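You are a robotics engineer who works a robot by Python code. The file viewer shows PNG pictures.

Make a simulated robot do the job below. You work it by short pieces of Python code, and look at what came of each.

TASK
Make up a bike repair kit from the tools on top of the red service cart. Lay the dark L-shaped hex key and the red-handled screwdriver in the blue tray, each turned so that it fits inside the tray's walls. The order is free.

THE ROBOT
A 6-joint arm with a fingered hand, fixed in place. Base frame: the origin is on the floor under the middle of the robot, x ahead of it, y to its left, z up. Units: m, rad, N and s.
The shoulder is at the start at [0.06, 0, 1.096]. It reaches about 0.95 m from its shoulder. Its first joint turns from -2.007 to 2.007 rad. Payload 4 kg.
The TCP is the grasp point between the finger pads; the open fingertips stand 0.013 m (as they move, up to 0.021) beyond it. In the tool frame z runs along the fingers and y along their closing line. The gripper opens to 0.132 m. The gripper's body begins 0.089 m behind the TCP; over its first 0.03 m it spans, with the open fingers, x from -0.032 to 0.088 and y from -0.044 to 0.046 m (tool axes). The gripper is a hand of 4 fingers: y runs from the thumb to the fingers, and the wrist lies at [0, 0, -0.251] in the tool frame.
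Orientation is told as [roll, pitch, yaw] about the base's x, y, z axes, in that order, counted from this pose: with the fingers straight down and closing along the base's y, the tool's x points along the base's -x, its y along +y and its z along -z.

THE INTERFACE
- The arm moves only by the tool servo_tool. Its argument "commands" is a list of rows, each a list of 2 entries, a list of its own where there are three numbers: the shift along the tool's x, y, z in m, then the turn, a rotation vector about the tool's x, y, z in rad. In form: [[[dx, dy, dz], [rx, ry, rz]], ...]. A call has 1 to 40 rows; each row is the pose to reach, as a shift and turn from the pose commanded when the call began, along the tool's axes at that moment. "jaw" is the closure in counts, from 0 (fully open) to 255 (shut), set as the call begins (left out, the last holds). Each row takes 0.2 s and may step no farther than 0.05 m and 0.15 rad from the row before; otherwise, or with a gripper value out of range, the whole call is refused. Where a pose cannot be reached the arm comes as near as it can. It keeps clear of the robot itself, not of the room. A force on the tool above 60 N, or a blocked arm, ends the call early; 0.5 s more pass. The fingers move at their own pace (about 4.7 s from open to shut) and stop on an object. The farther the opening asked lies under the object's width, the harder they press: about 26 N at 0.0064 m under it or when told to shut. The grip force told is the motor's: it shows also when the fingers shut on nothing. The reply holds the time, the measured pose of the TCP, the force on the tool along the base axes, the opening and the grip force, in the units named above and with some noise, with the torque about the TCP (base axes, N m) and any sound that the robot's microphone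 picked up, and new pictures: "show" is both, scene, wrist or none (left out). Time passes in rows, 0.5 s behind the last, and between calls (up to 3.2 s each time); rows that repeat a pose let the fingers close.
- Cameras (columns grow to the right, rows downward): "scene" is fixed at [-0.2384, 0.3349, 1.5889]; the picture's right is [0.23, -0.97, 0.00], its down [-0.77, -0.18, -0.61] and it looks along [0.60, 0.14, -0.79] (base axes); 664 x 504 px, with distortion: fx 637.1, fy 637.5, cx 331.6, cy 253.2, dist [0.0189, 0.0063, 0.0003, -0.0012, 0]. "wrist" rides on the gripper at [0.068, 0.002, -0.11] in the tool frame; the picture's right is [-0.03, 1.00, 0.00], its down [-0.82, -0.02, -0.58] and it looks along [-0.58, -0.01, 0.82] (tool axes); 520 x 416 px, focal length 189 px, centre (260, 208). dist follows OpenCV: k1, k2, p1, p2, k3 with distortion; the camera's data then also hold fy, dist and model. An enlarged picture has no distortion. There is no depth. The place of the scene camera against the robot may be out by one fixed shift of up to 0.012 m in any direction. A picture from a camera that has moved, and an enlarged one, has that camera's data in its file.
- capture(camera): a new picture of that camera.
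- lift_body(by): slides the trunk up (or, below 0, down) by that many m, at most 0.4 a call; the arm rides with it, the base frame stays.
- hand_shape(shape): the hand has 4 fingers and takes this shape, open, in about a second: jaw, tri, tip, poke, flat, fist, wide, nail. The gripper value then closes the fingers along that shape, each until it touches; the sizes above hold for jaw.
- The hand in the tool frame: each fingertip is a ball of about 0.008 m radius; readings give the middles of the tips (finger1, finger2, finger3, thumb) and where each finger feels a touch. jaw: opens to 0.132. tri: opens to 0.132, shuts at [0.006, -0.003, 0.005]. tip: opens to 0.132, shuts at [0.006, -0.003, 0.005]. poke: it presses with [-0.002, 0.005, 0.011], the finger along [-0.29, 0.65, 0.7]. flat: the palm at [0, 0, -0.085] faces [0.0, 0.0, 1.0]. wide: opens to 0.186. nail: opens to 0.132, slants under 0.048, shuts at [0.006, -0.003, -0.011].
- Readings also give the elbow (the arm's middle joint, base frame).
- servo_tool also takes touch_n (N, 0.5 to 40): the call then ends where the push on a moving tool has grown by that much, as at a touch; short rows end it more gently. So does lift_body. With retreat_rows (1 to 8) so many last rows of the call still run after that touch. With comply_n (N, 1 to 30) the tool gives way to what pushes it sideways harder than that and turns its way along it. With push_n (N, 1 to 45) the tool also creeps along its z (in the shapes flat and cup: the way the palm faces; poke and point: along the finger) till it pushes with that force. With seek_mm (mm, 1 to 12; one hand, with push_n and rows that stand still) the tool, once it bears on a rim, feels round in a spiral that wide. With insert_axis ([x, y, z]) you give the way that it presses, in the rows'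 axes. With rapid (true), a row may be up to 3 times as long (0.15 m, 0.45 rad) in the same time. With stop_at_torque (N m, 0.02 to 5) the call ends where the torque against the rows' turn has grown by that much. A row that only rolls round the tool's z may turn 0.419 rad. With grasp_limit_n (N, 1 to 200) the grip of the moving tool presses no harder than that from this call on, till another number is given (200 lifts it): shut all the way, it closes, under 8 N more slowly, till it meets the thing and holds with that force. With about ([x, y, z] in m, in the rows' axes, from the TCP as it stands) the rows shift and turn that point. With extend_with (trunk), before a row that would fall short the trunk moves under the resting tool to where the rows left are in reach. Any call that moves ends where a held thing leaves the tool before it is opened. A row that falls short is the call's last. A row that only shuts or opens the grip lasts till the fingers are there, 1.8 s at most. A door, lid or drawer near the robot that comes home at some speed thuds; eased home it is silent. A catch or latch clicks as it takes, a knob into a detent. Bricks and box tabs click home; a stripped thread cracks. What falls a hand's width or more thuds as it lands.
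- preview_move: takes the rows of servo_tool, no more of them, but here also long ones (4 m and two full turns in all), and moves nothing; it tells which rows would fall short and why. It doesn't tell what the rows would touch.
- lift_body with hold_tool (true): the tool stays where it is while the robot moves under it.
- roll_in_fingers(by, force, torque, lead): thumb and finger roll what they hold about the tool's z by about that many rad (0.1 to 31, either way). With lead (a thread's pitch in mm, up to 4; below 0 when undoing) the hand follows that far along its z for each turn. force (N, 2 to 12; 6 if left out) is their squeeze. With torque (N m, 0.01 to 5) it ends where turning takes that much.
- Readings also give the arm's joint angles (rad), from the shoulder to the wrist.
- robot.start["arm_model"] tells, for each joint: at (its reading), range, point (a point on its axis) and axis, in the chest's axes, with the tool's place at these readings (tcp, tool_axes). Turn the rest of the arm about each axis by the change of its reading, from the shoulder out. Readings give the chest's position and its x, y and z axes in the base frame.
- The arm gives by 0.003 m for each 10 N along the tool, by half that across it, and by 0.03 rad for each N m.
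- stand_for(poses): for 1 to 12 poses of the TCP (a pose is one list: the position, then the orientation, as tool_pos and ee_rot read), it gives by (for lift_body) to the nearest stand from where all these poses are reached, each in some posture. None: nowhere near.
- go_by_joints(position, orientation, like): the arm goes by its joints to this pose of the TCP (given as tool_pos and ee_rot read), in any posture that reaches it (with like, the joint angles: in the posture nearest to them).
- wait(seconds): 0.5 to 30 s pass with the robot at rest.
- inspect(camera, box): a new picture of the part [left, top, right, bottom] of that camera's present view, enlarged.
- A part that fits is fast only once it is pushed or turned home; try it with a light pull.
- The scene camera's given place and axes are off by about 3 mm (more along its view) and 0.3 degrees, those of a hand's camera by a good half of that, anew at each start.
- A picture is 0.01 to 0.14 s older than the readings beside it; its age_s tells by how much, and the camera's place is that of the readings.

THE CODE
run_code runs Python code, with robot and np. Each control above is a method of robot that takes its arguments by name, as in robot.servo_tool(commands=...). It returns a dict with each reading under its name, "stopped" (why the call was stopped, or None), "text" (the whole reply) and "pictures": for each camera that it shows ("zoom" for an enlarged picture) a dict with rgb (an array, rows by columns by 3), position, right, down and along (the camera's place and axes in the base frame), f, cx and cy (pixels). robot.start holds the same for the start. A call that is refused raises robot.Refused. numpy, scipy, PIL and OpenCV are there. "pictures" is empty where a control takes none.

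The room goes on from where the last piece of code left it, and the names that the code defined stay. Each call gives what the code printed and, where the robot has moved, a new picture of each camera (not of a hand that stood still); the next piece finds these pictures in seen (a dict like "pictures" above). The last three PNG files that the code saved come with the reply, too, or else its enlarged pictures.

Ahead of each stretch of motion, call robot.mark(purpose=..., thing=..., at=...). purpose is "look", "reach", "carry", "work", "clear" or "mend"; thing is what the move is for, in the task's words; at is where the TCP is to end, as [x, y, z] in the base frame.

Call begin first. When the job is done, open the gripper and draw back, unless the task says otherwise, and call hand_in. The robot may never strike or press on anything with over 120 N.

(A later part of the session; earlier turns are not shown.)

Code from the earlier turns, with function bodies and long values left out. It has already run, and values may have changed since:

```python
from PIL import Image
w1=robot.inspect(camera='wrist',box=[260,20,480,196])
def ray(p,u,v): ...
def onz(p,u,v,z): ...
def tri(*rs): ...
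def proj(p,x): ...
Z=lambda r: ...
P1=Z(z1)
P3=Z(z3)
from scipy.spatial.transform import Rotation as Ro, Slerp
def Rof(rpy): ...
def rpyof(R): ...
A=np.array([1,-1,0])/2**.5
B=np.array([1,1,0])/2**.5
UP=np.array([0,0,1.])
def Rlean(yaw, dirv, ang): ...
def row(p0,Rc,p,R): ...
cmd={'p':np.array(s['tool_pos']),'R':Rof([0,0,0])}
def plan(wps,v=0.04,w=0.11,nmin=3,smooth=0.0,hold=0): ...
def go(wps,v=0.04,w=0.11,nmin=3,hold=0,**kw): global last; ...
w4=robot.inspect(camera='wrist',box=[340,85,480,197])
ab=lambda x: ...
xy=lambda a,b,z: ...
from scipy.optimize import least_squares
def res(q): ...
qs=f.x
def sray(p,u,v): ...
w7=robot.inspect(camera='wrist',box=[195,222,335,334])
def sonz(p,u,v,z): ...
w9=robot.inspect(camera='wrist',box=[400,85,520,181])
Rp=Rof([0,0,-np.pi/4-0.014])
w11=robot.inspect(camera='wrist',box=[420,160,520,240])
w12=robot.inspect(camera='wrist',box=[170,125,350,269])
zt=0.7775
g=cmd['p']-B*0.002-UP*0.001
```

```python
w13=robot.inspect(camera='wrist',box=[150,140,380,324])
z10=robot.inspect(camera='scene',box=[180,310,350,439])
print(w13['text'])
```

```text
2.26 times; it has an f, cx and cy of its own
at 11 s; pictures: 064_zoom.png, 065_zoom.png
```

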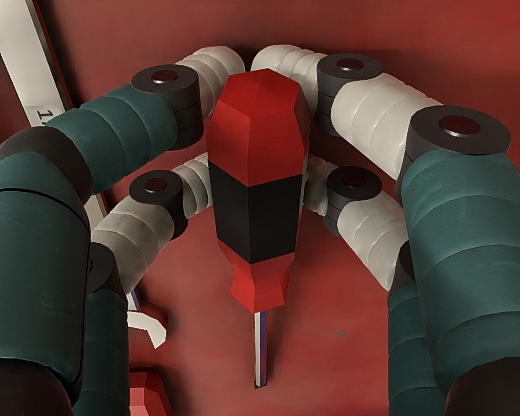

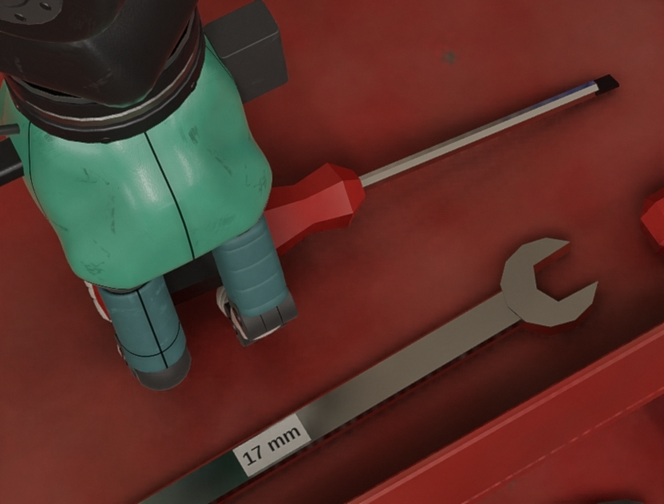

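```python
print('tip',ab(tri(sray(Z(z10),617,79),ray(Z(w13),260,388))[0]),ab(sonz(Z(z10),617,79,zt+0.002)))
print('neck top',ab(tri(sray(Z(z10),351,180),ray(Z(w13),256,312))[0]))
print('tcp',ab(np.array(last['tool_pos'])))
P=Z(w13)
for z in (0.81,0.815,0.82,0.825,0.83):
    print(z,ab(onz(P,247,186,z)),ab(onz(P,251,264,z-0.005)),ab(onz(P,207,158,z-.007)),ab(onz(P,302,174,z-.007)))
print(ab(P['position']))
```

```text
tip [-0.1359  0.4834  0.7813] [-0.1352  0.4847  0.7795]
neck top [-0.2458  0.4839  0.807 ]
tcp [-0.3154  0.4848  0.7919]
0.81 [-0.3087  0.483   0.81  ] [-0.2702  0.4828  0.805 ] [-0.3137  0.4719  0.803 ] [-0.3068  0.499   0.803 ]
0.815 [-0.3129  0.4832  0.815 ] [-0.2762  0.483   0.81  ] [-0.3173  0.4726  0.808 ] [-0.3107  0.4984  0.808 ]
0.82 [-0.3171  0.4834  0.82  ] [-0.2821  0.4832  0.815 ] [-0.3209  0.4733  0.813 ] [-0.3147  0.4977  0.813 ]
0.825 [-0.3212  0.4836  0.825 ] [-0.2881  0.4833  0.82  ] [-0.3245  0.4741  0.818 ] [-0.3187  0.4971  0.818 ]
0.83 [-0.3254  0.4838  0.83  ] [-0.294   0.4835  0.825 ] [-0.3281  0.4748  0.823 ] [-0.3226  0.4964  0.823 ]
[-0.3846  0.4863  0.9011]
at 11 s; pictures: none, as the robot has not moved
```

```python
robot.mark(purpose='mend',thing='red-handled screwdriver',at=list(map(float,cmd['p'])))
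r=go([(cmd['p'],cmd['R'])],nmin=3,jaw=203)
w14=robot.inspect(camera='wrist',box=[170,125,350,269])
z11=robot.inspect(camera='scene',box=[180,310,350,439])
```

```text
3 rows; stopped: None
clock: 12.2
tool_pos: [0.1198, 0.5659, 0.792]
ee_rot: [0.002, -0.004, -0.8]
contact_force: [-0.1, 1.1, 0.6]
mean force: [-0.3, 0.18, -0.35]
wrist_torque: [0.01, -0.02, -0.04]
finger_gap: 0.0275
finger_force: 0.1
shape: jaw
fingertips: [[0.0173, 0.0213, 0.0044], [-0.0172, 0.0222, 0.0051], [-0.0177, -0.0219, 0.0049], [0.0185, -0.0219, 0.0053]]
joint angles: [-1.468, 1.047, 0.0, 1.438, -0.007, 0.658, 0.702]
elbow: [0.0948, 0.3528, 1.2582]
joints allow a turn about the tool's z of: [2.269, -3.665]
trunk travel left (down, up): [-0.803, 0.187]
chest position: [0.0002, -0.0011, 1.097]
chest axes: [[1.0, 0.0, 0.0], [0.0, 1.0, 0.0], [0.0, 0.0, 1.0]]
at 12 s; pictures: scene, wrist, 067_zoom.png, 068_zoom.png
```

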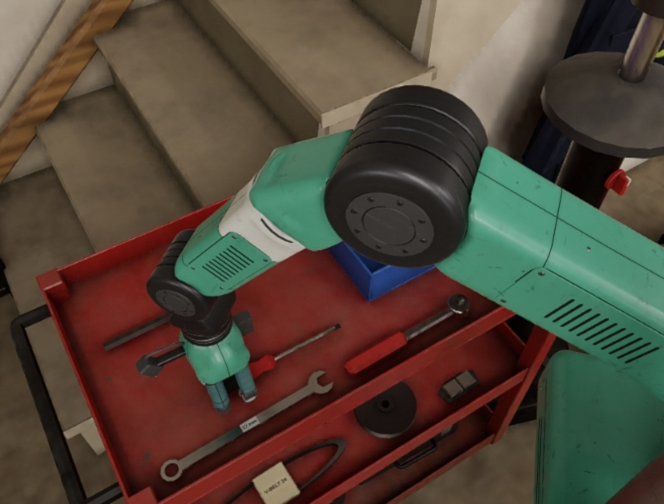

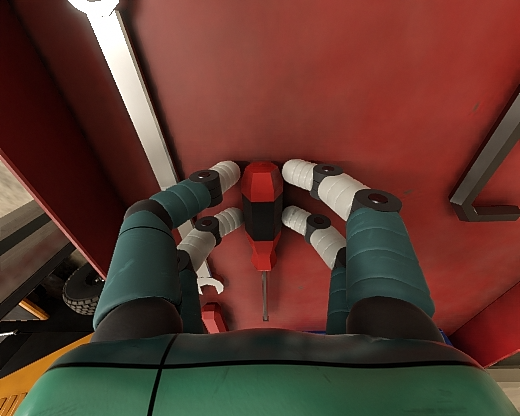

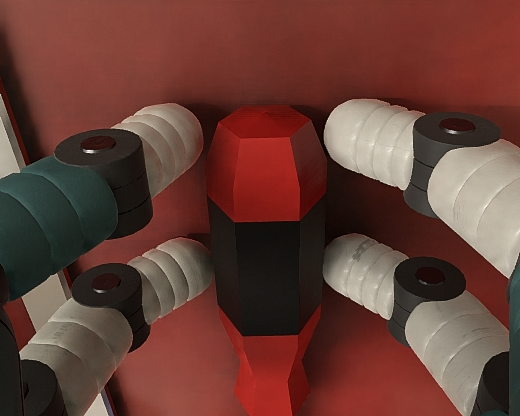

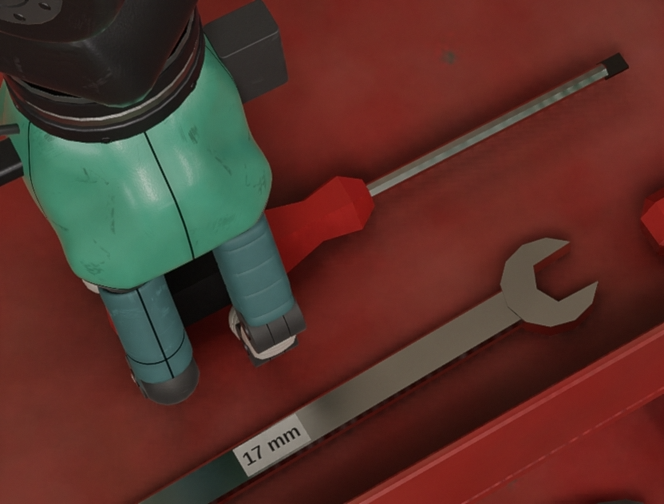

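```python
from PIL import ImageDraw
w15=robot.inspect(camera='wrist',box=[205,148,325,244])
P=Z(w15);Rm=Rof(last['ee_rot']);pm=np.array(last['tool_pos'])
im=Image.fromarray(P['rgb']).resize((1040,832),Image.LANCZOS);dr=ImageDraw.Draw(im)
def outline(P,c,r):
    d=c-P['position'];L=np.linalg.norm(d);d/=L
    u=np.cross(d,P['down']);u/=np.linalg.norm(u);v=np.cross(d,u)
    return [proj(P,c+r*(np.cos(t)*u+np.sin(t)*v)) for t in np.linspace(0,2*np.pi,60)]
for t in last['fingertips']:
    c=pm+Rm@np.array(t)
    dr.line([tuple(2*q+1) for q in outline(P,c,0.008)],fill=(0,255,0),width=1)
im.save('tips.png')
for a,b in (((230,170),(214,165)),((292,169),(283,164)),((235,256),(226,294)),((291,255),(282,293)),((201,131),(186,142)),((319,129),(312,139))):
    print(ab(tri(ray(Z(w7),*a),ray(Z(w12),*b))[0]))
print('now',[ab(onz(Z(w14),*uv,0.802)) for uv in((234,222),(300,222),(243,336),(300,335))],ab(sonz(Z(z11),624,60,0.791)))
```

```text
[-0.332   0.4776  0.8004]
[-0.3316  0.4919  0.8004]
[-0.2964  0.4772  0.8002]
[-0.2964  0.4913  0.8004]
[-0.332   0.4705  0.7889]
[-0.3318  0.4989  0.7893]
now [array([-0.3189,  0.4783,  0.802 ]), array([-0.3183,  0.4926,  0.802 ]), array([-0.284 ,  0.4782,  0.802 ]), array([-0.2837,  0.4927,  0.802 ])] [-0.1324  0.4844  0.791 ]
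at 12 s; pictures: tips.png
```

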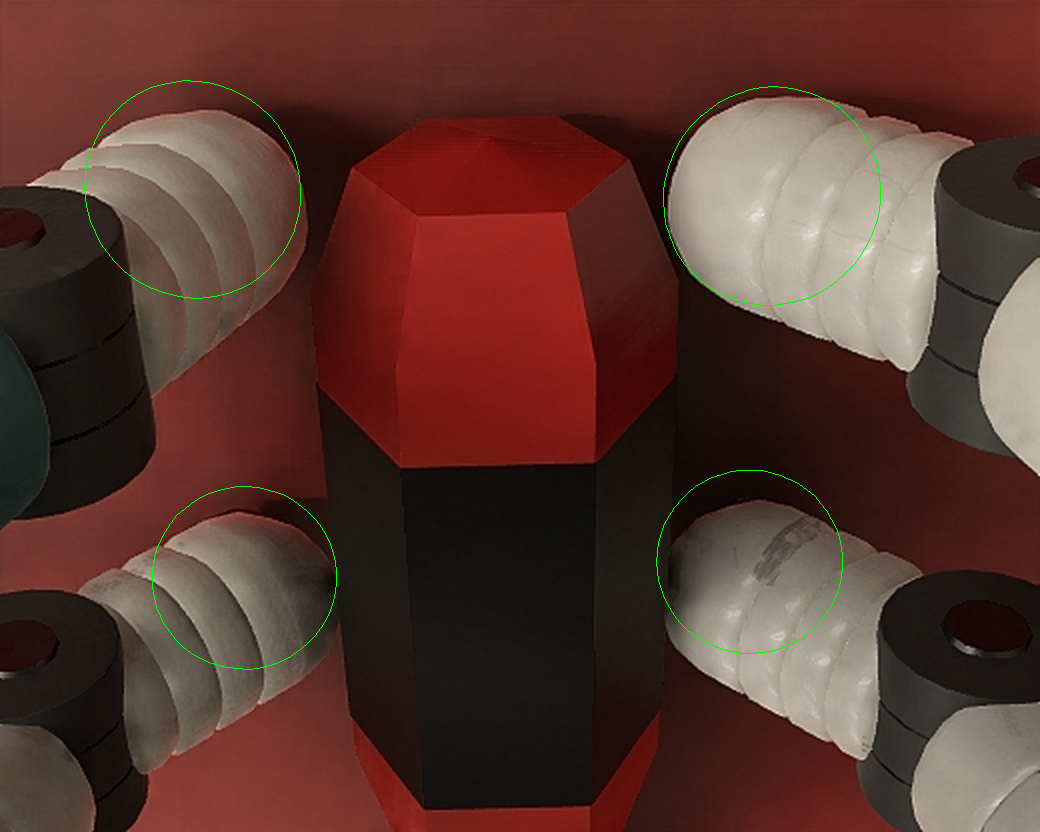

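```python
Rg=Rlean(-np.pi/4-0.005,-B,0.2)
g=xy(-0.301,0.4848,0.795)
robot.mark(purpose='mend',thing='red-handled screwdriver',at=list(map(float,g)))
r=go([(g,Rg)],nmin=5,jaw=182,touch_n=4)
w16=robot.inspect(camera='wrist',box=[170,125,350,269])
print(ab(np.array(r['tool_pos'])))
```

```text
5 rows; stopped: None
clock: 13.7
tool_pos: [0.13, 0.5552, 0.7963]
ee_rot: [-0.202, 0.001, -0.793]
contact_force: [-0.4, -0.2, 1.3]
wrist_torque: [0.0, 0.0, 0.02]
finger_gap: 0.0374
finger_force: 0.0
shape: jaw
fingertips: [[0.0184, 0.0264, 0.0051], [-0.0185, 0.0264, 0.0045], [-0.0183, -0.0275, 0.0055], [0.0183, -0.0274, 0.0052]]
touch: [-, [-0.0188, 0.0262, 0.0152], -, -]
joint angles: [-1.395, 1.115, 0.0, 1.267, 0.145, 0.929, 0.518]
elbow: [0.123, 0.3618, 1.2334]
joints allow a turn about the tool's z of: [2.443, -3.491]
trunk travel left (down, up): [-0.803, 0.187]
chest position: [0.0002, -0.0011, 1.097]
chest axes: [[1.0, 0.0, 0.0], [0.0, 1.0, 0.0], [0.0, 0.0, 1.0]]
[-0.3007  0.4845  0.7963]
at 14 s; pictures: scene, wrist, 072_zoom.png
```

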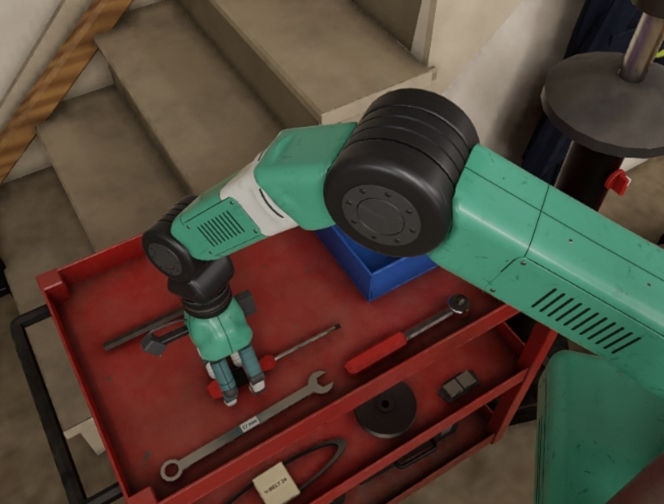

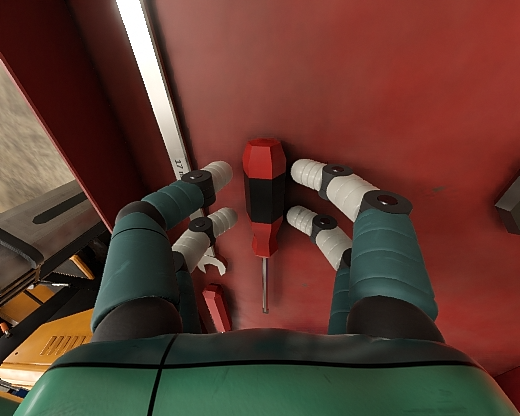

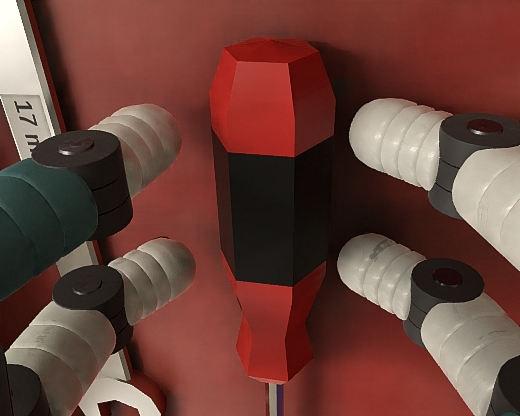

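```python
zt=0.776
r=go([(cmd['p'],cmd['R'])],nmin=4,jaw=255,grasp_limit_n=7)
w17=robot.inspect(camera='wrist',box=[170,125,350,269])
```

```text
4 rows; stopped: None
clock: 15.5
tool_pos: [0.13, 0.5551, 0.7959]
ee_rot: [-0.202, 0.001, -0.793]
contact_force: [-0.9, -0.6, 0.1]
mean force: [0.07, -0.12, 0.36]
wrist_torque: [-0.01, 0.08, 0.03]
finger_gap: 0.0214
finger_force: 7.5
shape: jaw
fingertips: [[0.0181, 0.0186, 0.0053], [-0.018, 0.018, 0.0048], [-0.0169, -0.0192, 0.0049], [0.0176, -0.0179, 0.0052]]
touch: [[0.0179, 0.0131, 0.0029], [-0.0175, 0.012, 0.0025], [-0.0183, -0.0134, 0.0055], [0.0181, -0.0131, 0.0073]]
joint angles: [-1.395, 1.115, 0.0, 1.269, 0.145, 0.929, 0.518]
elbow: [0.1237, 0.3592, 1.2334]
joints allow a turn about the tool's z of: [2.443, -3.491]
trunk travel left (down, up): [-0.803, 0.187]
chest position: [0.0002, -0.0011, 1.097]
chest axes: [[1.0, 0.0, 0.0], [0.0, 1.0, 0.0], [0.0, 0.0, 1.0]]
at 16 s; pictures: scene, wrist, 075_zoom.png
```

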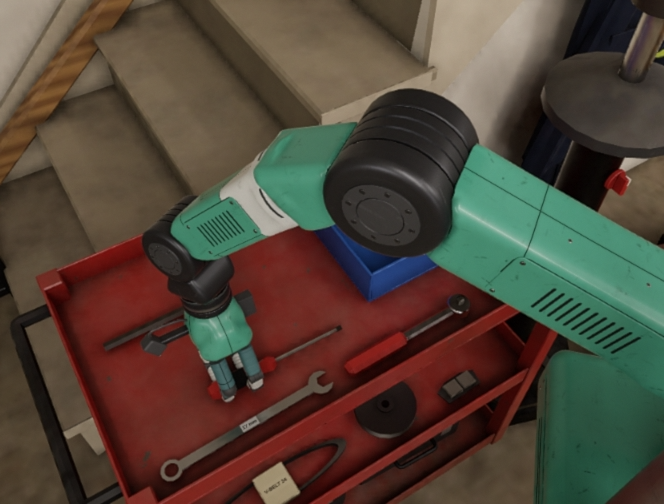

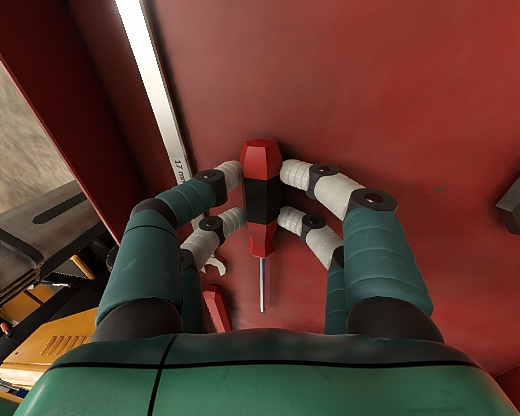

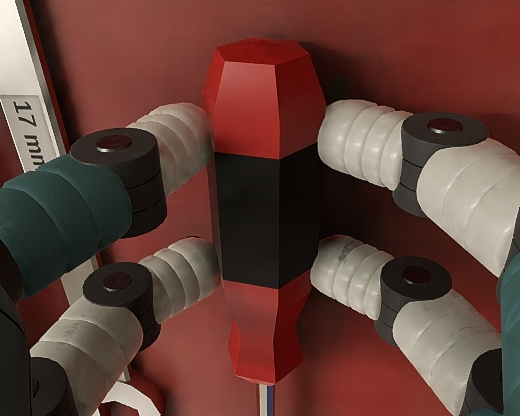

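```python
grip_sd={'p':np.array(last['tool_pos']),'R':Rof(last['ee_rot'])}
robot.mark(purpose='carry',thing='red-handled screwdriver',at=list(map(float,xy(-0.01,0.69,0.80))))
p=cmd['p']
r=go([(p+UP*0.03,Rg),(p+UP*0.085+A*0.01+B*0.01,Rg)],v=0.018,grasp_limit_n=9)
w18=robot.inspect(camera='wrist',box=[170,125,350,269])
w19=robot.inspect(camera='wrist',box=[200,245,340,357])
```

```text
7 rows; stopped: None
clock: 17.3
tool_pos: [0.1445, 0.555, 0.8786]
ee_rot: [-0.202, 0.001, -0.793]
contact_force: [0.8, 0.3, -0.9]
wrist_torque: [-0.02, 0.0, 0.0]
finger_gap: 0.0214
finger_force: 8.9
shape: jaw
fingertips: [[0.0181, 0.0186, 0.0053], [-0.018, 0.018, 0.0048], [-0.0185, -0.0182, 0.0047], [0.0176, -0.0179, 0.0052]]
touch: [[0.0179, 0.013, 0.0026], [-0.0185, 0.0128, 0.0029], [-0.018, -0.0131, 0.0057], [0.0178, -0.0136, 0.0061]]
joint angles: [-1.37, 0.977, 0.0, 1.265, 0.127, 1.07, 0.52]
elbow: [0.1289, 0.3384, 1.2832]
joints allow a turn about the tool's z of: [2.443, -3.491]
trunk travel left (down, up): [-0.803, 0.187]
chest position: [0.0002, -0.0011, 1.097]
chest axes: [[1.0, 0.0, -0.0001], [0.0, 1.0, 0.0], [0.0001, 0.0, 1.0]]
at 17 s; pictures: scene, wrist, 078_zoom.png, 079_zoom.png
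```

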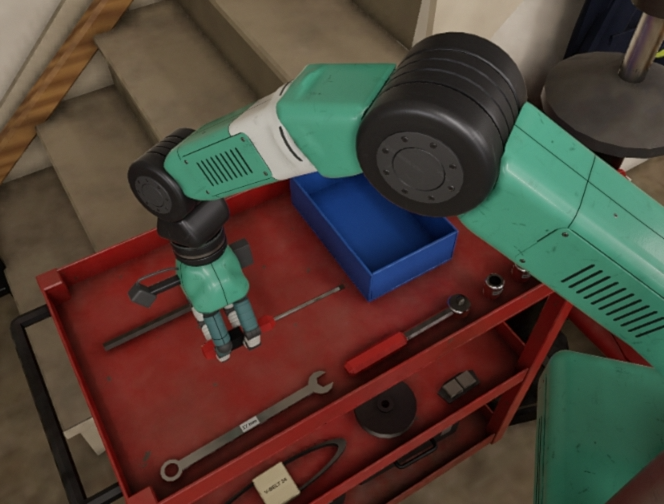

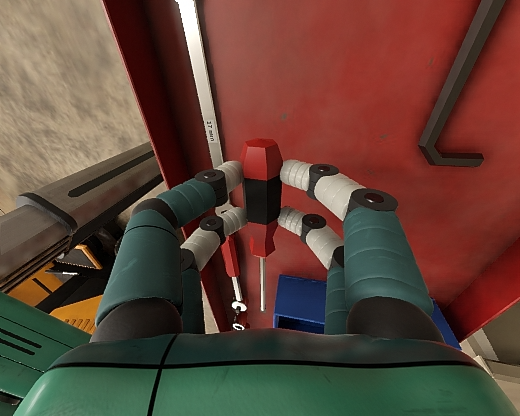

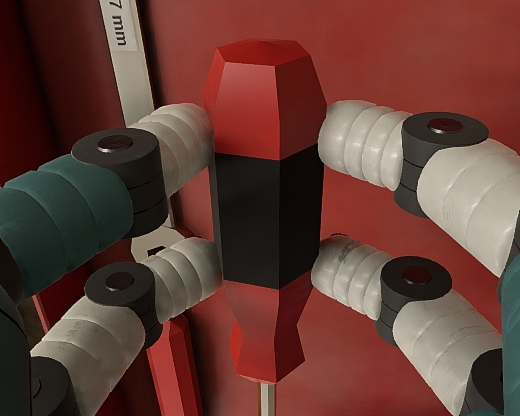

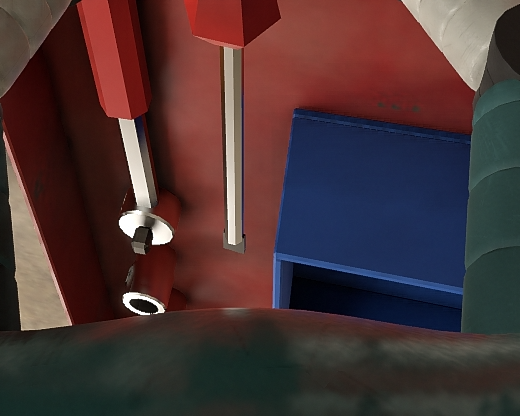

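```python
w20=robot.inspect(camera='wrist',box=[400,85,520,181])
def res2(q): return np.r_[res(q),(q[6]-0.776)/0.0005]
f=least_squares(res2,qs);qs=f.x;print(qs,f.cost)
ztop=0.8455
TC={}
for n,(u,v) in {'N':(308,404),'R':(550,283),'L':(80,123),'F':(306,28)}.items():
    TC[n]=ab(sonz(P3,u,v,ztop));print(n,TC[n])
print('bot',ab(sonz(P3,302,480,zt)),ab(sonz(P3,534,358,zt)),ab(sonz(P3,83,206,zt)))
print('w1',[ab(onz(Z(w1),*uv,ztop)) for uv in((300,35),(59,279),(458,353))],[ab(onz(Z(w1),*uv,zt)) for uv in((238,54),(48,255))])
print('w19',ab(onz(Z(w19),296,109,zt)),ab(tri(ray(Z(w19),274,254),ray(Z(w1),300,35))[0]),ab(tri(ray(Z(w19),296,109),ray(Z(w1),238,54))[0]))
print('key',[ab(sonz(P1,*uv,zt+.005)) for uv in((101,406),(460,235),(479,192),(439,129))])
print('key w',[ab(onz(Z(w11),*uv,zt+.010)) for uv in((192,234),(247,224),(240,320),(278,286),(478,314),(511,278))])
# knuckle places in the tool frame
Rm=Rof(last['ee_rot']);pm=np.array(last['tool_pos'])
def tool_on_x(P,u,v,x):
    o,d=ray(P,u,v);o=Rm.T@(o-pm);d=Rm.T@d;return o+d*(x-o[0])/d[0]
print([tool_on_x(seen['wrist'],*uv,0.029) for uv in((373,198),(398,205),(322,168))],tool_on_x(seen['wrist'],137,210,0.02),tool_on_x(seen['wrist'],431,310,0.018),tool_on_x(seen['wrist'],94,320,0.018))
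o,d=ray(Z(w19),234,253);o=Rm.T@(o-pm);d=Rm.T@d;print('tip',o+d*(-0.170-o[0])/d[0])
```

```text
[ 0.0102 -0.0039 -0.0065  0.0014 -0.0034  0.0046  0.7764] 12.79126137468504
N [-0.067   0.5047  0.8455]
R [0.089  0.5044 0.8455]
L [-0.0687  0.7422  0.8455]
F [0.0884 0.7421 0.8455]
bot [-0.0669  0.5045  0.776 ] [0.0921 0.5057 0.776 ] [-0.0709  0.7418  0.776 ]
w1 [array([-0.0698,  0.504 ,  0.8455]), array([0.0875, 0.5049, 0.8455]), array([-0.0707,  0.7434,  0.8455])] [array([-0.0701,  0.504 ,  0.776 ]), array([0.0887, 0.5049, 0.776 ])]
w19 [-0.063  0.503  0.776] [-0.0686  0.5028  0.8482] [-0.0687  0.5032  0.78  ]
key [array([-0.4356,  0.6329,  0.781 ]), array([-0.302 ,  0.6338,  0.781 ]), array([-0.2885,  0.6475,  0.781 ]), array([-0.2897,  0.6813,  0.781 ])]
key w [array([-0.2992,  0.633 ,  0.786 ]), array([-0.3007,  0.6398,  0.786 ]), array([-0.2827,  0.6493,  0.786 ]), array([-0.2891,  0.6511,  0.786 ]), array([-0.2824,  0.6849,  0.786 ]), array([-0.2893,  0.6847,  0.786 ])]
[array([ 0.029 ,  0.0437, -0.0494]), array([ 0.029 ,  0.0501, -0.0543]), array([ 0.029 ,  0.0322, -0.021 ])] [ 0.02   -0.054  -0.0412] [ 0.018   0.0444 -0.0854] [ 0.018  -0.0417 -0.0867]
tip [-0.17   -0.0001  0.0038]
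at 17 s; pictures: 081_zoom.png
```

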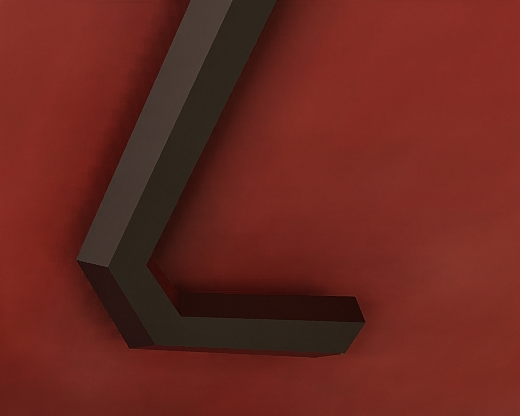

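```python
def rotz(a): return Ro.from_rotvec([0,0,a]).as_matrix()
Rpl=rotz(-np.pi/2-0.075)@Rg
pl=xy(-0.010,0.690,0.80)
wps=[(xy(-0.15,0.60,0.90),rotz(-0.85)@Rg),(pl+UP*0.08,Rpl)]
rows,ps=plan(wps+[(pl,Rpl)]);print(robot.preview_move(commands=rows)['text'])
robot.mark(purpose='carry',thing='red-handled screwdriver',at=list(map(float,pl)))
r=go(wps,v=0.035,w=0.12)
w21=robot.inspect(camera='wrist',box=[140,90,400,298])
```

```text
every row is in reach
fingertips at the last pose, as now bent (base frame): [[0.505, 0.493, 0.791], [0.478, 0.47, 0.791], [0.455, 0.497, 0.798], [0.482, 0.52, 0.798]]
16 rows; stopped: None
clock: 21.0
tool_pos: [0.4803, 0.4932, 0.8808]
ee_rot: [-0.2, -0.001, -2.434]
contact_force: [0.2, -1.3, -1.0]
wrist_torque: [0.02, -0.01, 0.03]
finger_gap: 0.0214
finger_force: 9.2
shape: jaw
fingertips: [[0.0181, 0.0186, 0.0053], [-0.018, 0.018, 0.0048], [-0.0185, -0.0182, 0.0047], [0.0176, -0.0179, 0.0052]]
touch: [[0.0179, 0.0129, 0.0035], [-0.0179, 0.0132, 0.0035], [-0.0173, -0.0131, 0.007], [0.018, -0.0131, 0.0056]]
joint angles: [-0.787, 1.098, 0.0, 0.984, 0.23, 1.058, 1.538]
elbow: [0.3181, 0.2602, 1.2435]
joints allow a turn about the tool's z of: [1.396, -4.538]
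trunk travel left (down, up): [-0.803, 0.187]
chest position: [0.0003, -0.0011, 1.097]
chest axes: [[1.0, 0.0, -0.0001], [0.0, 1.0, 0.0], [0.0001, 0.0, 1.0]]
at 21 s; pictures: scene, wrist, 084_zoom.png
```

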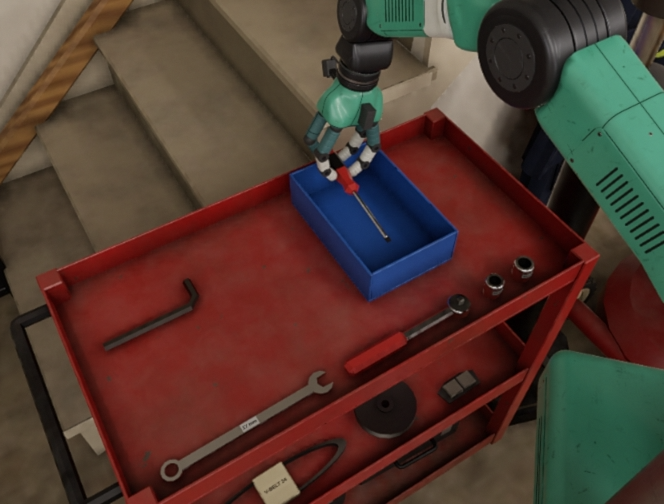

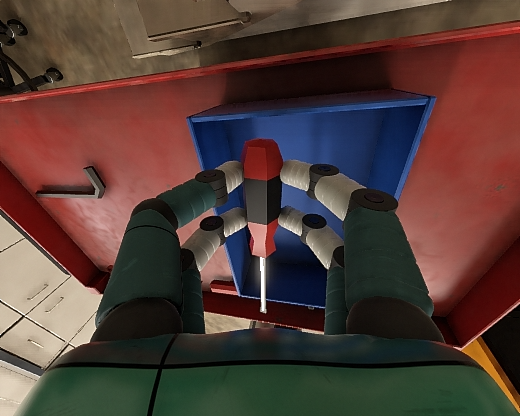

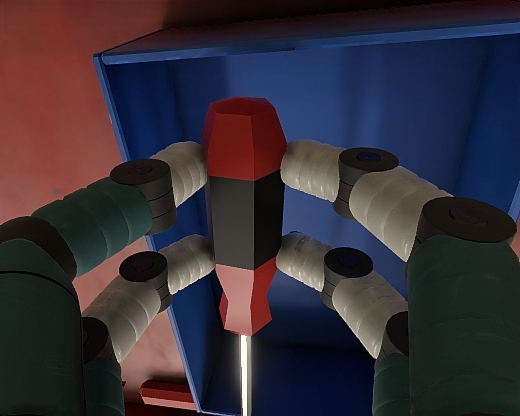

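```python
W=seen['wrist'];Rm=Rof(last['ee_rot']);pm=np.array(last['tool_pos'])
print('outer L',ab(onz(Z(w21),94,55,ztop)),'inner L',ab(onz(Z(w21),104,65,ztop)),'F',ab(onz(W,436,96,ztop)),'N',ab(onz(Z(w21),198,413,ztop)))
for n,t in {'butt':(0.037,0,0.004),'tip':(-0.171,0,0.004),'kn-':(0.029,-0.059,-0.045),'kn-2':(-0.029,-0.059,-0.045),'kn+':(0.029,0.059,-0.05)}.items(): print(n,ab(pm+Rm@np.array(t)))
print(proj(seen['scene'],pm+Rm@np.array((-0.171,0,0.004))-qs[:3]))
```

```text
outer L [-0.0686  0.7359  0.8455] inner L [-0.0656  0.7322  0.8455] F [0.0913 0.7363 0.8455] N [-0.0693  0.4911  0.8455]
butt [-0.007   0.7253  0.8768]
tip [-0.0232  0.5179  0.8771]
kn- [-0.0556  0.7211  0.9366]
kn-2 [-0.0601  0.6633  0.9367]
kn+ [0.0607 0.7121 0.9181]
[390.9502 239.3135]
at 21 s; pictures: none, as the robot has not moved
```

```python
z12=robot.inspect(camera='scene',box=[270,130,490,310])
w22=robot.inspect(camera='wrist',box=[220,250,330,338])
for n,a,b in (('L',(80,123),ray(Z(w21),94,55)),('F',(306,28),ray(W,436,96)),('N',(308,404),ray(Z(w21),198,413))):
    x,e=tri(sray(P3,*a),b);print(n,ab(x),e[0])
```

```text
L [-0.0688  0.7377  0.8482] [-0.     -0.002  -0.0007]
F [0.0866 0.7374 0.8512] [ 0.0009 -0.0012  0.0008]
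N [-0.0676  0.5013  0.8504] [ 0.0006 -0.0015  0.0003]
at 21 s; pictures: 086_zoom.png, 087_zoom.png
```

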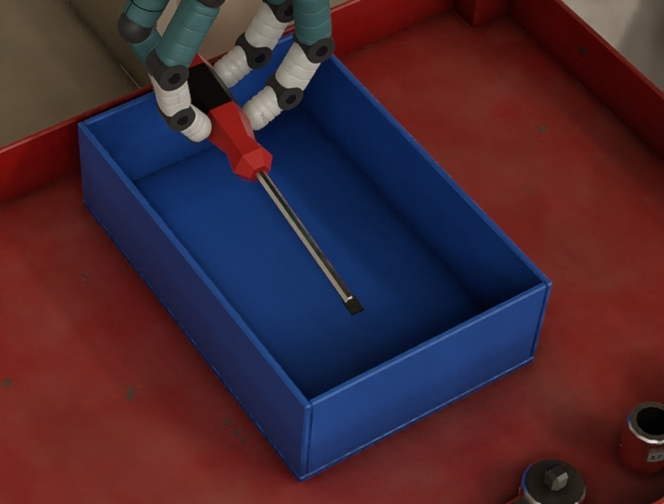

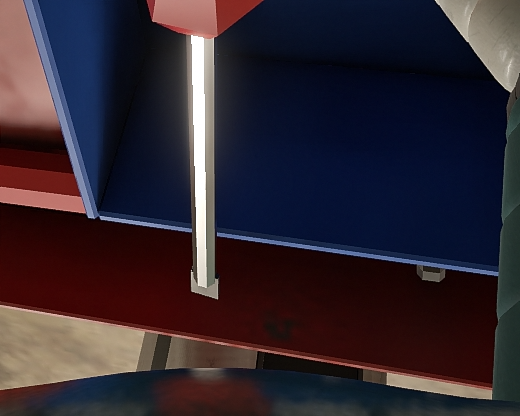

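```python
print('tip',ab(tri(sray(Z(z12),357,312),ray(Z(w22),205,296))[0]))
pl=xy(-0.0105,0.6878,0.796)
robot.mark(purpose='carry',thing='red-handled screwdriver',at=list(map(float,pl+UP*0.004)))
r=go([(pl+UP*0.06,Rpl),(pl,Rpl)],v=0.008,touch_n=2.5)
print(ab(np.array(r['tool_pos'])))
z13=robot.inspect(camera='scene',box=[270,130,490,310])
```

```text
tip [-0.0253  0.5217  0.8766]
13 rows; stopped: stopped in row 13: the force on the tool changed by as much as was asked; the commanded pose now lies on the row's line, as far along as the tool got
clock: 25.2
tool_pos: [0.4794, 0.4941, 0.8]
ee_rot: [-0.2, 0.001, -2.436]
contact_force: [0.5, -0.7, 0.2]
wrist_torque: [0.01, 0.0, -0.04]
finger_gap: 0.021
finger_force: 8.4
shape: jaw
fingertips: [[0.0176, 0.0187, 0.0051], [-0.0181, 0.0191, 0.0047], [-0.0185, -0.0182, 0.0047], [0.0176, -0.0179, 0.0052]]
touch: [[0.0179, 0.0146, 0.0042], [-0.0182, 0.0135, 0.0039], [-0.0184, -0.0121, 0.0064], [0.0179, -0.0116, 0.0065]]
joint angles: [-0.789, 1.218, 0.0, 0.99, 0.25, 0.932, 1.503]
elbow: [0.3285, 0.2697, 1.1947]
joints allow a turn about the tool's z of: [1.396, -4.363]
trunk travel left (down, up): [-0.803, 0.187]
chest position: [0.0002, -0.0011, 1.0969]
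chest axes: [[1.0, 0.0, 0.0], [0.0, 1.0, 0.0], [0.0, 0.0, 1.0]]
stopped in row 13: the force on the tool changed by as much as was asked; the commanded pose now lies on the row's line, as far along as the tool got
[-0.0104  0.6884  0.8   ]
at 25 s; pictures: scene, wrist, 089_zoom.png
```

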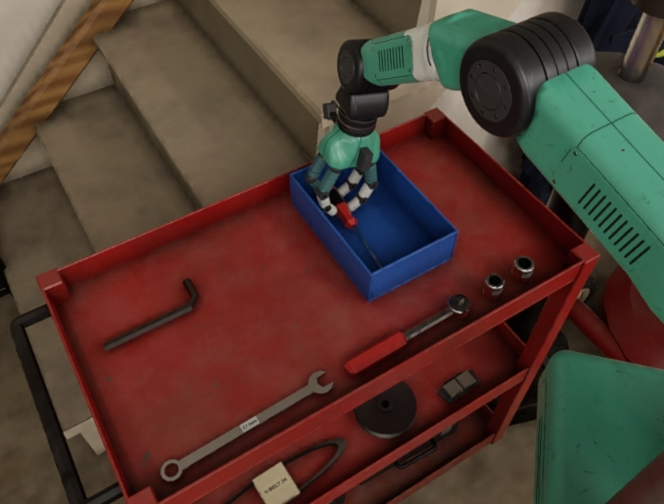

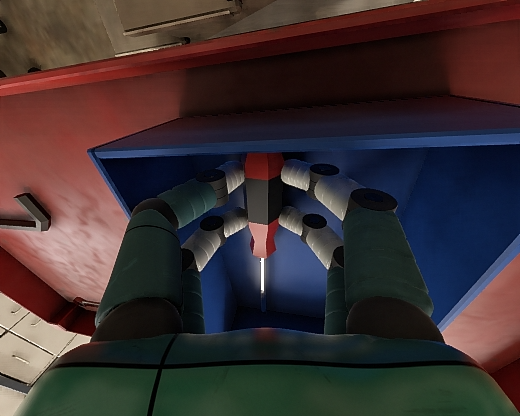

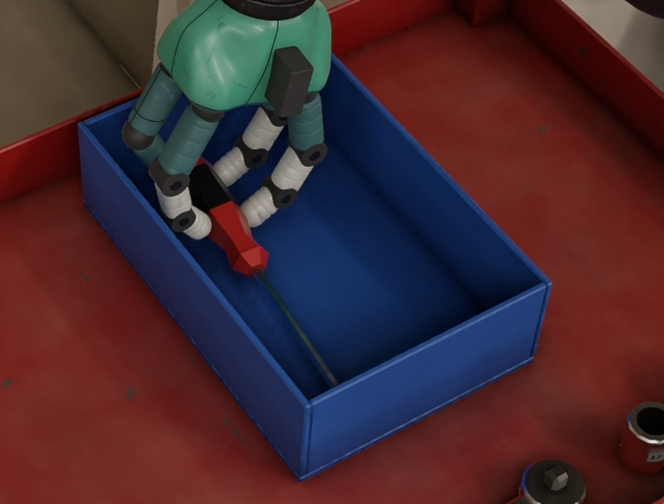

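```python
p=cmd['p'].copy();Rn=cmd['R']
up=p+UP*0.095-A*0.005
robot.mark(purpose='clear',thing='red-handled screwdriver',at=list(map(float,up)))
r=go([(p+UP*0.0015+A*0.001,Rn)],nmin=3,jaw=177)
r=go([(p+UP*0.03+A*0.003,Rn),(p+UP*0.06+A*0.003,Rlean(-2.436,-A,0.12)),(up,Rof([0,0,-2.35]))],v=0.025)
z14=robot.inspect(camera='scene',box=[270,130,490,310])
```

```text
3 rows; stopped: None
clock: 26.5
tool_pos: [0.4792, 0.4937, 0.8007]
ee_rot: [-0.198, -0.001, -2.436]
contact_force: [-0.3, 0.5, 0.4]
wrist_torque: [-0.07, 0.0, -0.01]
finger_gap: 0.0403
finger_force: 0.0
shape: jaw
fingertips: [[0.0183, 0.0282, 0.0049], [-0.0172, 0.0282, 0.0041], [-0.0184, -0.0272, 0.0054], [0.0182, -0.0284, 0.0049]]
touch: [[0.0189, 0.0281, 0.0143], [-0.0171, 0.0274, 0.0155], -, -]
joint angles: [-0.789, 1.216, 0.0, 0.995, 0.25, 0.93, 1.503]
elbow: [0.326, 0.2698, 1.1991]
joints allow a turn about the tool's z of: [1.396, -4.363]
trunk travel left (down, up): [-0.803, 0.187]
chest position: [0.0001, -0.0011, 1.097]
chest axes: [[1.0, 0.0, 0.0001], [0.0, 1.0, 0.0], [-0.0001, 0.0, 1.0]]
6 rows; stopped: None
clock: 28.2
tool_pos: [0.4752, 0.4967, 0.8956]
ee_rot: [-0.001, 0.002, -2.349]
contact_force: [-0.3, -0.4, 0.0]
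wrist_torque: [0.01, -0.03, 0.05]
finger_gap: 0.0404
finger_force: 0.1
shape: jaw
fingertips: [[0.0178, 0.028, 0.0056], [-0.0176, 0.028, 0.005], [-0.0184, -0.0272, 0.0054], [0.0182, -0.0284, 0.0049]]
joint angles: [-0.874, 1.086, 0.0, 0.942, 0.0, 1.115, 1.653]
elbow: [0.2918, 0.2764, 1.2436]
joints allow a turn about the tool's z of: [1.222, -4.538]
trunk travel left (down, up): [-0.803, 0.187]
chest position: [0.0002, -0.0011, 1.097]
chest axes: [[1.0, 0.0, 0.0], [0.0, 1.0, 0.0], [0.0, 0.0, 1.0]]
at 28 s; pictures: scene, wrist, 093_zoom.png
```

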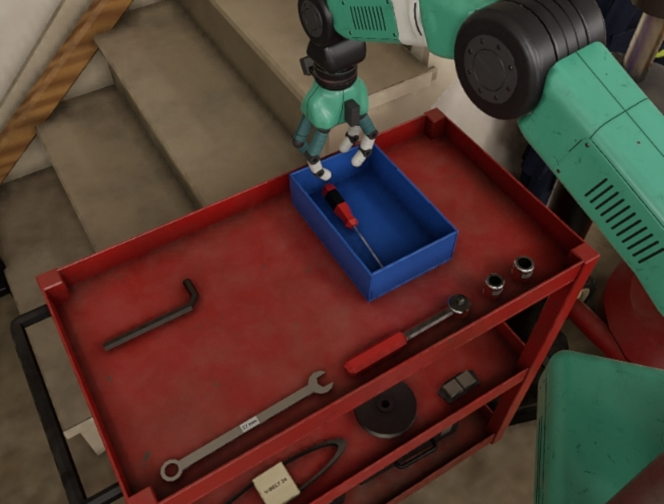

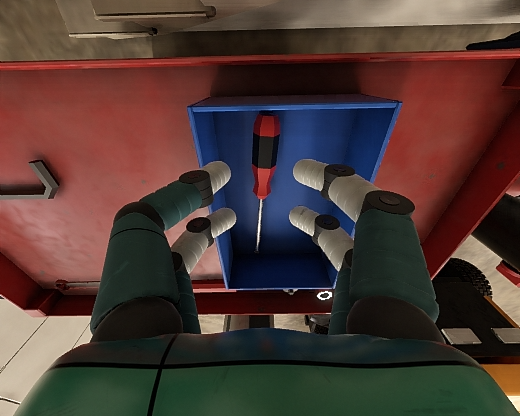

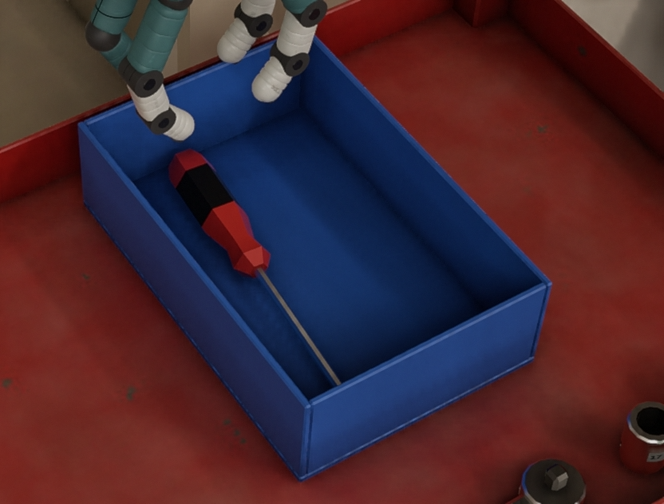

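```python
z15=robot.inspect(camera='scene',box=[295,125,385,193])
w23=robot.inspect(camera='wrist',box=[160,85,420,293])
print([ab(onz(seen['wrist'],*uv,0.792)) for uv in((267,114),(265,152),(257,251))])
for yaw in(-np.pi/4,3*np.pi/4):
  for ang in (0.1,0.13,0.16,0.2):
    R=Rlean(yaw,-A,ang); g=xy(-0.346,0.635,0.785)-R@np.array([0.006,-0.003,-0.006])
    b=robot.preview_move(commands=[row(cmd['p'],cmd['R'],g+UP*.06,R),row(cmd['p'],cmd['R'],g,R)])
    wr=g+R@np.array([0,0,-0.251])
    print(round(yaw,2),ang,np.linalg.norm(wr-[0.06,-0.001,1.097]),b['text'][:110].replace('\n',' '))
```

```text
[array([-0.0088,  0.7226,  0.792 ]), array([-0.011 ,  0.6834,  0.792 ]), array([-0.0248,  0.5188,  0.792 ])]
-0.79 0.1 0.6992539250056197 would fall short: row 2 (row 2: the arm is stretched; short by 0.019 m and 0.0 rad; the last pose is in reach 
-0.79 0.13 0.6956491127555621 every row is in reach fingertips at the last pose, as now bent (base frame): [[0.216, 0.724, 0.775], [0.241, 0
-0.79 0.16 0.6921428464761028 every row is in reach fingertips at the last pose, as now bent (base frame): [[0.216, 0.724, 0.776], [0.241, 0
-0.79 0.2 0.6876292057846223 every row is in reach fingertips at the last pose, as now bent (base frame): [[0.216, 0.725, 0.776], [0.241, 0
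2.36 0.1 0.7002725739448853 would fall short: row 1, 2 (row 1: joint 6 at its end (1 is at the shoulder); short by 0.111 m and 0.506 rad; 
2.36 0.13 0.6964897833763719 would fall short: row 1, 2 (row 1: joint 6 at its end (1 is at the shoulder); short by 0.106 m and 0.489 rad; 
2.36 0.16 0.6927981626096287 would fall short: row 1, 2 (row 1: joint 6 at its end (1 is at the shoulder); short by 0.104 m and 0.489 rad; 
2.36 0.2 0.6880261349143971 would fall short: row 1, 2 (row 1: joint 6 at its end (1 is at the shoulder); short by 0.099 m and 0.454 rad;
at 28 s; pictures: scene, wrist, 095_zoom.png, 096_zoom.png
```

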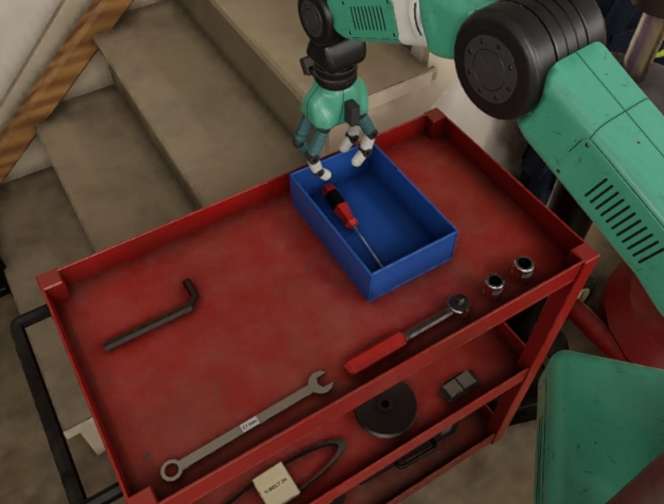

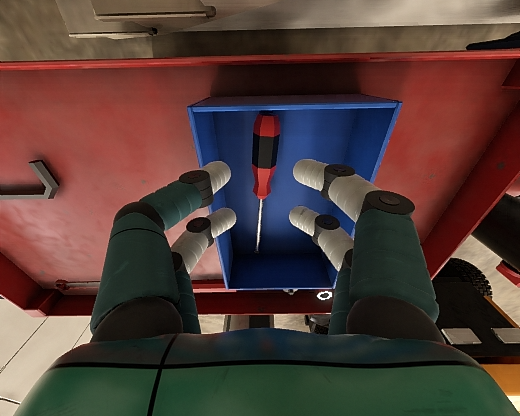

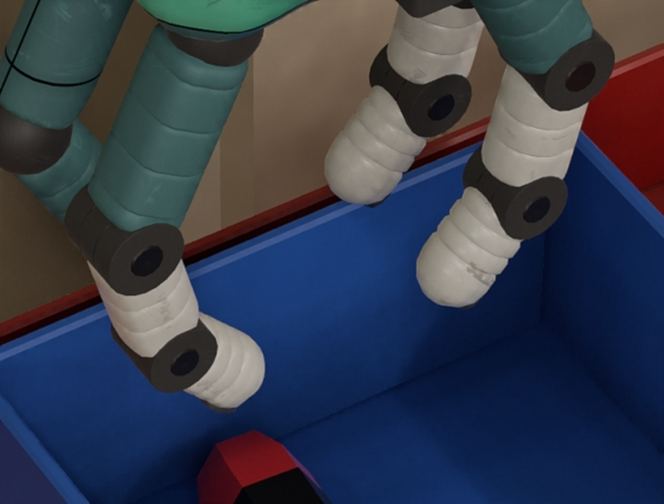

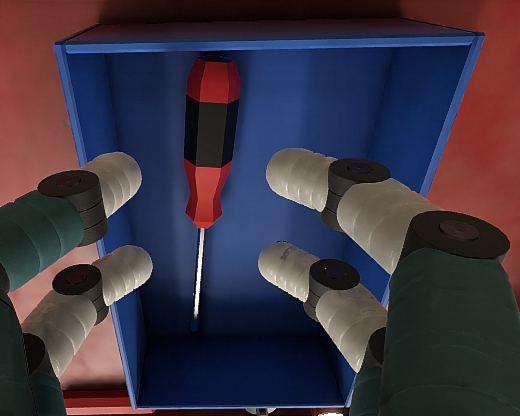

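```python
Rk=Rlean(-np.pi/4,-A,0.18)
gk=xy(-0.346,0.635,0.785)-Rk@np.array([0.006,-0.003,-0.006])
robot.mark(purpose='reach',thing='dark L-shaped hex key',at=list(map(float,gk)))
r=robot.hand_shape(shape='nail');print(r['text'])
wps=[(xy(-0.19,0.655,0.89),Rlean(-1.45,-A,0.1)),(gk+UP*0.06,Rk)]
rows,ps=plan(wps);pv=robot.preview_move(commands=rows)['text'];print(pv)
if pv.startswith('every'):
    r=go(wps,v=0.035,w=0.1,jaw=200)
    w24=robot.inspect(camera='wrist',box=[130,90,390,298])
```

```text
clock: 29.1
tool_pos: [0.475, 0.497, 0.8955]
ee_rot: [-0.001, 0.002, -2.349]
contact_force: [-0.7, -0.1, 0.1]
wrist_torque: [-0.02, -0.01, 0.03]
finger_gap: 0.1246
finger_force: 0.0
shape: nail
fingertips: [[0.0177, 0.0731, 0.0062], [-0.0184, 0.0737, 0.0059], [-0.0174, -0.0731, 0.0054], [0.018, -0.0732, 0.0057]]
joint angles: [-0.874, 1.086, 0.0, 0.941, 0.0, 1.117, 1.653]
elbow: [0.2918, 0.2764, 1.2436]
trunk travel left (down, up): [-0.803, 0.187]
chest position: [0.0002, -0.0011, 1.097]
chest axes: [[1.0, 0.0, 0.0], [0.0, 1.0, 0.0], [0.0, 0.0, 1.0]]
every row is in reach
fingertips at the last pose, as now bent (base frame): [[0.248, 0.756, 0.835], [0.273, 0.732, 0.829], [0.17, 0.628, 0.829], [0.144, 0.653, 0.835]]
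18 rows; stopped: None
clock: 33.2
tool_pos: [0.2096, 0.6903, 0.837]
ee_rot: [-0.006, 0.176, -0.786]
contact_force: [0.9, -0.9, -1.3]
wrist_torque: [-0.03, 0.0, -0.04]
finger_gap: 0.029
finger_force: 0.1
shape: nail
fingertips: [[0.0182, 0.0214, -0.0108], [-0.0178, 0.0222, -0.011], [-0.0184, -0.0216, -0.0112], [0.018, -0.0224, -0.0105]]
joint angles: [-1.302, 1.347, 0.0, 0.55, 0.169, 1.166, 0.459]
elbow: [0.1638, 0.3746, 1.1488]
joints allow a turn about the tool's z of: [2.443, -3.316]
trunk travel left (down, up): [-0.803, 0.187]
chest position: [0.0003, -0.0011, 1.097]
chest axes: [[1.0, 0.0, -0.0001], [0.0, 1.0, 0.0], [0.0001, 0.0, 1.0]]
at 33 s; pictures: scene, wrist, 109_zoom.png
```

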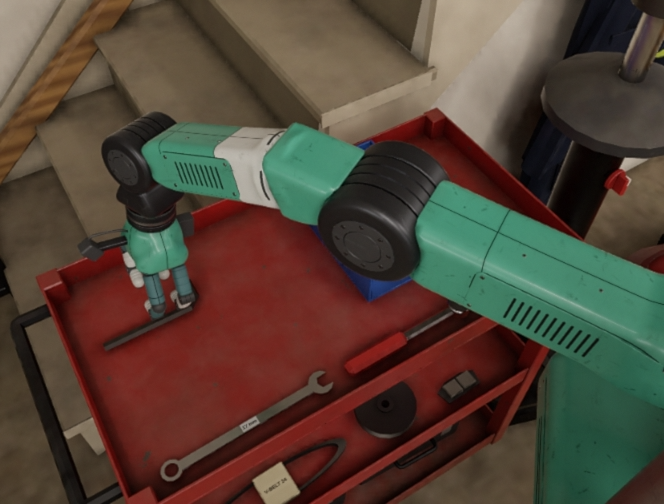

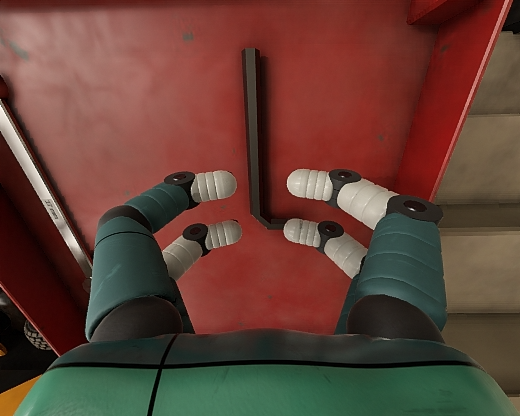

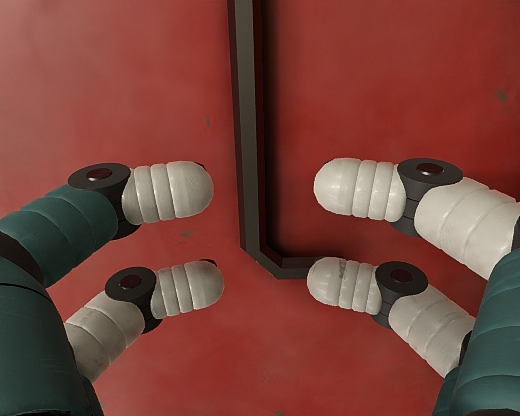

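```python
W=seen['wrist'];Rm=Rof(last['ee_rot']);pm=np.array(last['tool_pos'])
P=Z(w24)
print('joints',[tool_on_x(P,*uv,x) for uv,x in(((431,168),0.0285),((464,172),0.0275),((100,175),0.0285),((402,276),-0.0075),((130,282),-0.0075))],tool_on_x(W,414,206,0.029),tool_on_x(W,443,213,0.028),tool_on_x(W,90,262,0.018))
print('key',[ab(onz(W,250.5,50,zt+.01)),ab(onz(P,243.5,0,zt+.01)),ab(onz(P,253,250,zt+.01))])
rows_=[]
for al in (0.05,0.06,0.07,0.08,0.1):
    R=Rlean(-np.pi/4,B,al); g=xy(-0.335,0.635,0.781)-R@np.array([0,0,-0.007])
    wr=g+R@np.array([0,0,-0.251])
    rows,ps=plan([(g+UP*0.025,R),(g,R)],v=0.01)
    print(al,g,np.linalg.norm(wr-[0.06,-0.001,1.097]),robot.preview_move(commands=rows)['text'][:100])
w25=robot.inspect(camera='wrist',box=[190,150,330,262])
w26=robot.inspect(camera='wrist',box=[200,30,300,110])
```

```text
joints [array([ 0.0285,  0.041 , -0.0267]), array([ 0.0275,  0.0489, -0.0272]), array([ 0.0285, -0.0395, -0.0258]), array([-0.0075,  0.0414, -0.0248]), array([-0.0075, -0.0405, -0.0249])] [ 0.029   0.0547 -0.0551] [ 0.028   0.0629 -0.0582] [ 0.018  -0.0586 -0.0682]
key [array([-0.4337,  0.6306,  0.786 ]), array([-0.4091,  0.6304,  0.786 ]), array([-0.2999,  0.6302,  0.786 ])]
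0.05 [0.2124 0.6861 0.774 ] 0.6970463720106396 every row is in reach
fingertips at the last pose, as now bent (base frame): [[0.214, 0.713, 0.786],
0.06 [0.2124 0.6862 0.774 ] 0.6950306440413218 every row is in reach
fingertips at the last pose, as now bent (base frame): [[0.214, 0.713, 0.786],
0.07 [0.2125 0.6862 0.774 ] 0.6930214113371528 every row is in reach
fingertips at the last pose, as now bent (base frame): [[0.214, 0.713, 0.786],
0.08 [0.2125 0.6863 0.774 ] 0.6910189323517579 every row is in reach
fingertips at the last pose, as now bent (base frame): [[0.214, 0.713, 0.786],
0.1 [0.2126 0.6864 0.774 ] 0.6870352770665462 every row is in reach
fingertips at the last pose, as now bent (base frame): [[0.214, 0.713, 0.787],
at 33 s; pictures: scene, wrist, 116_zoom.png, 117_zoom.png
```

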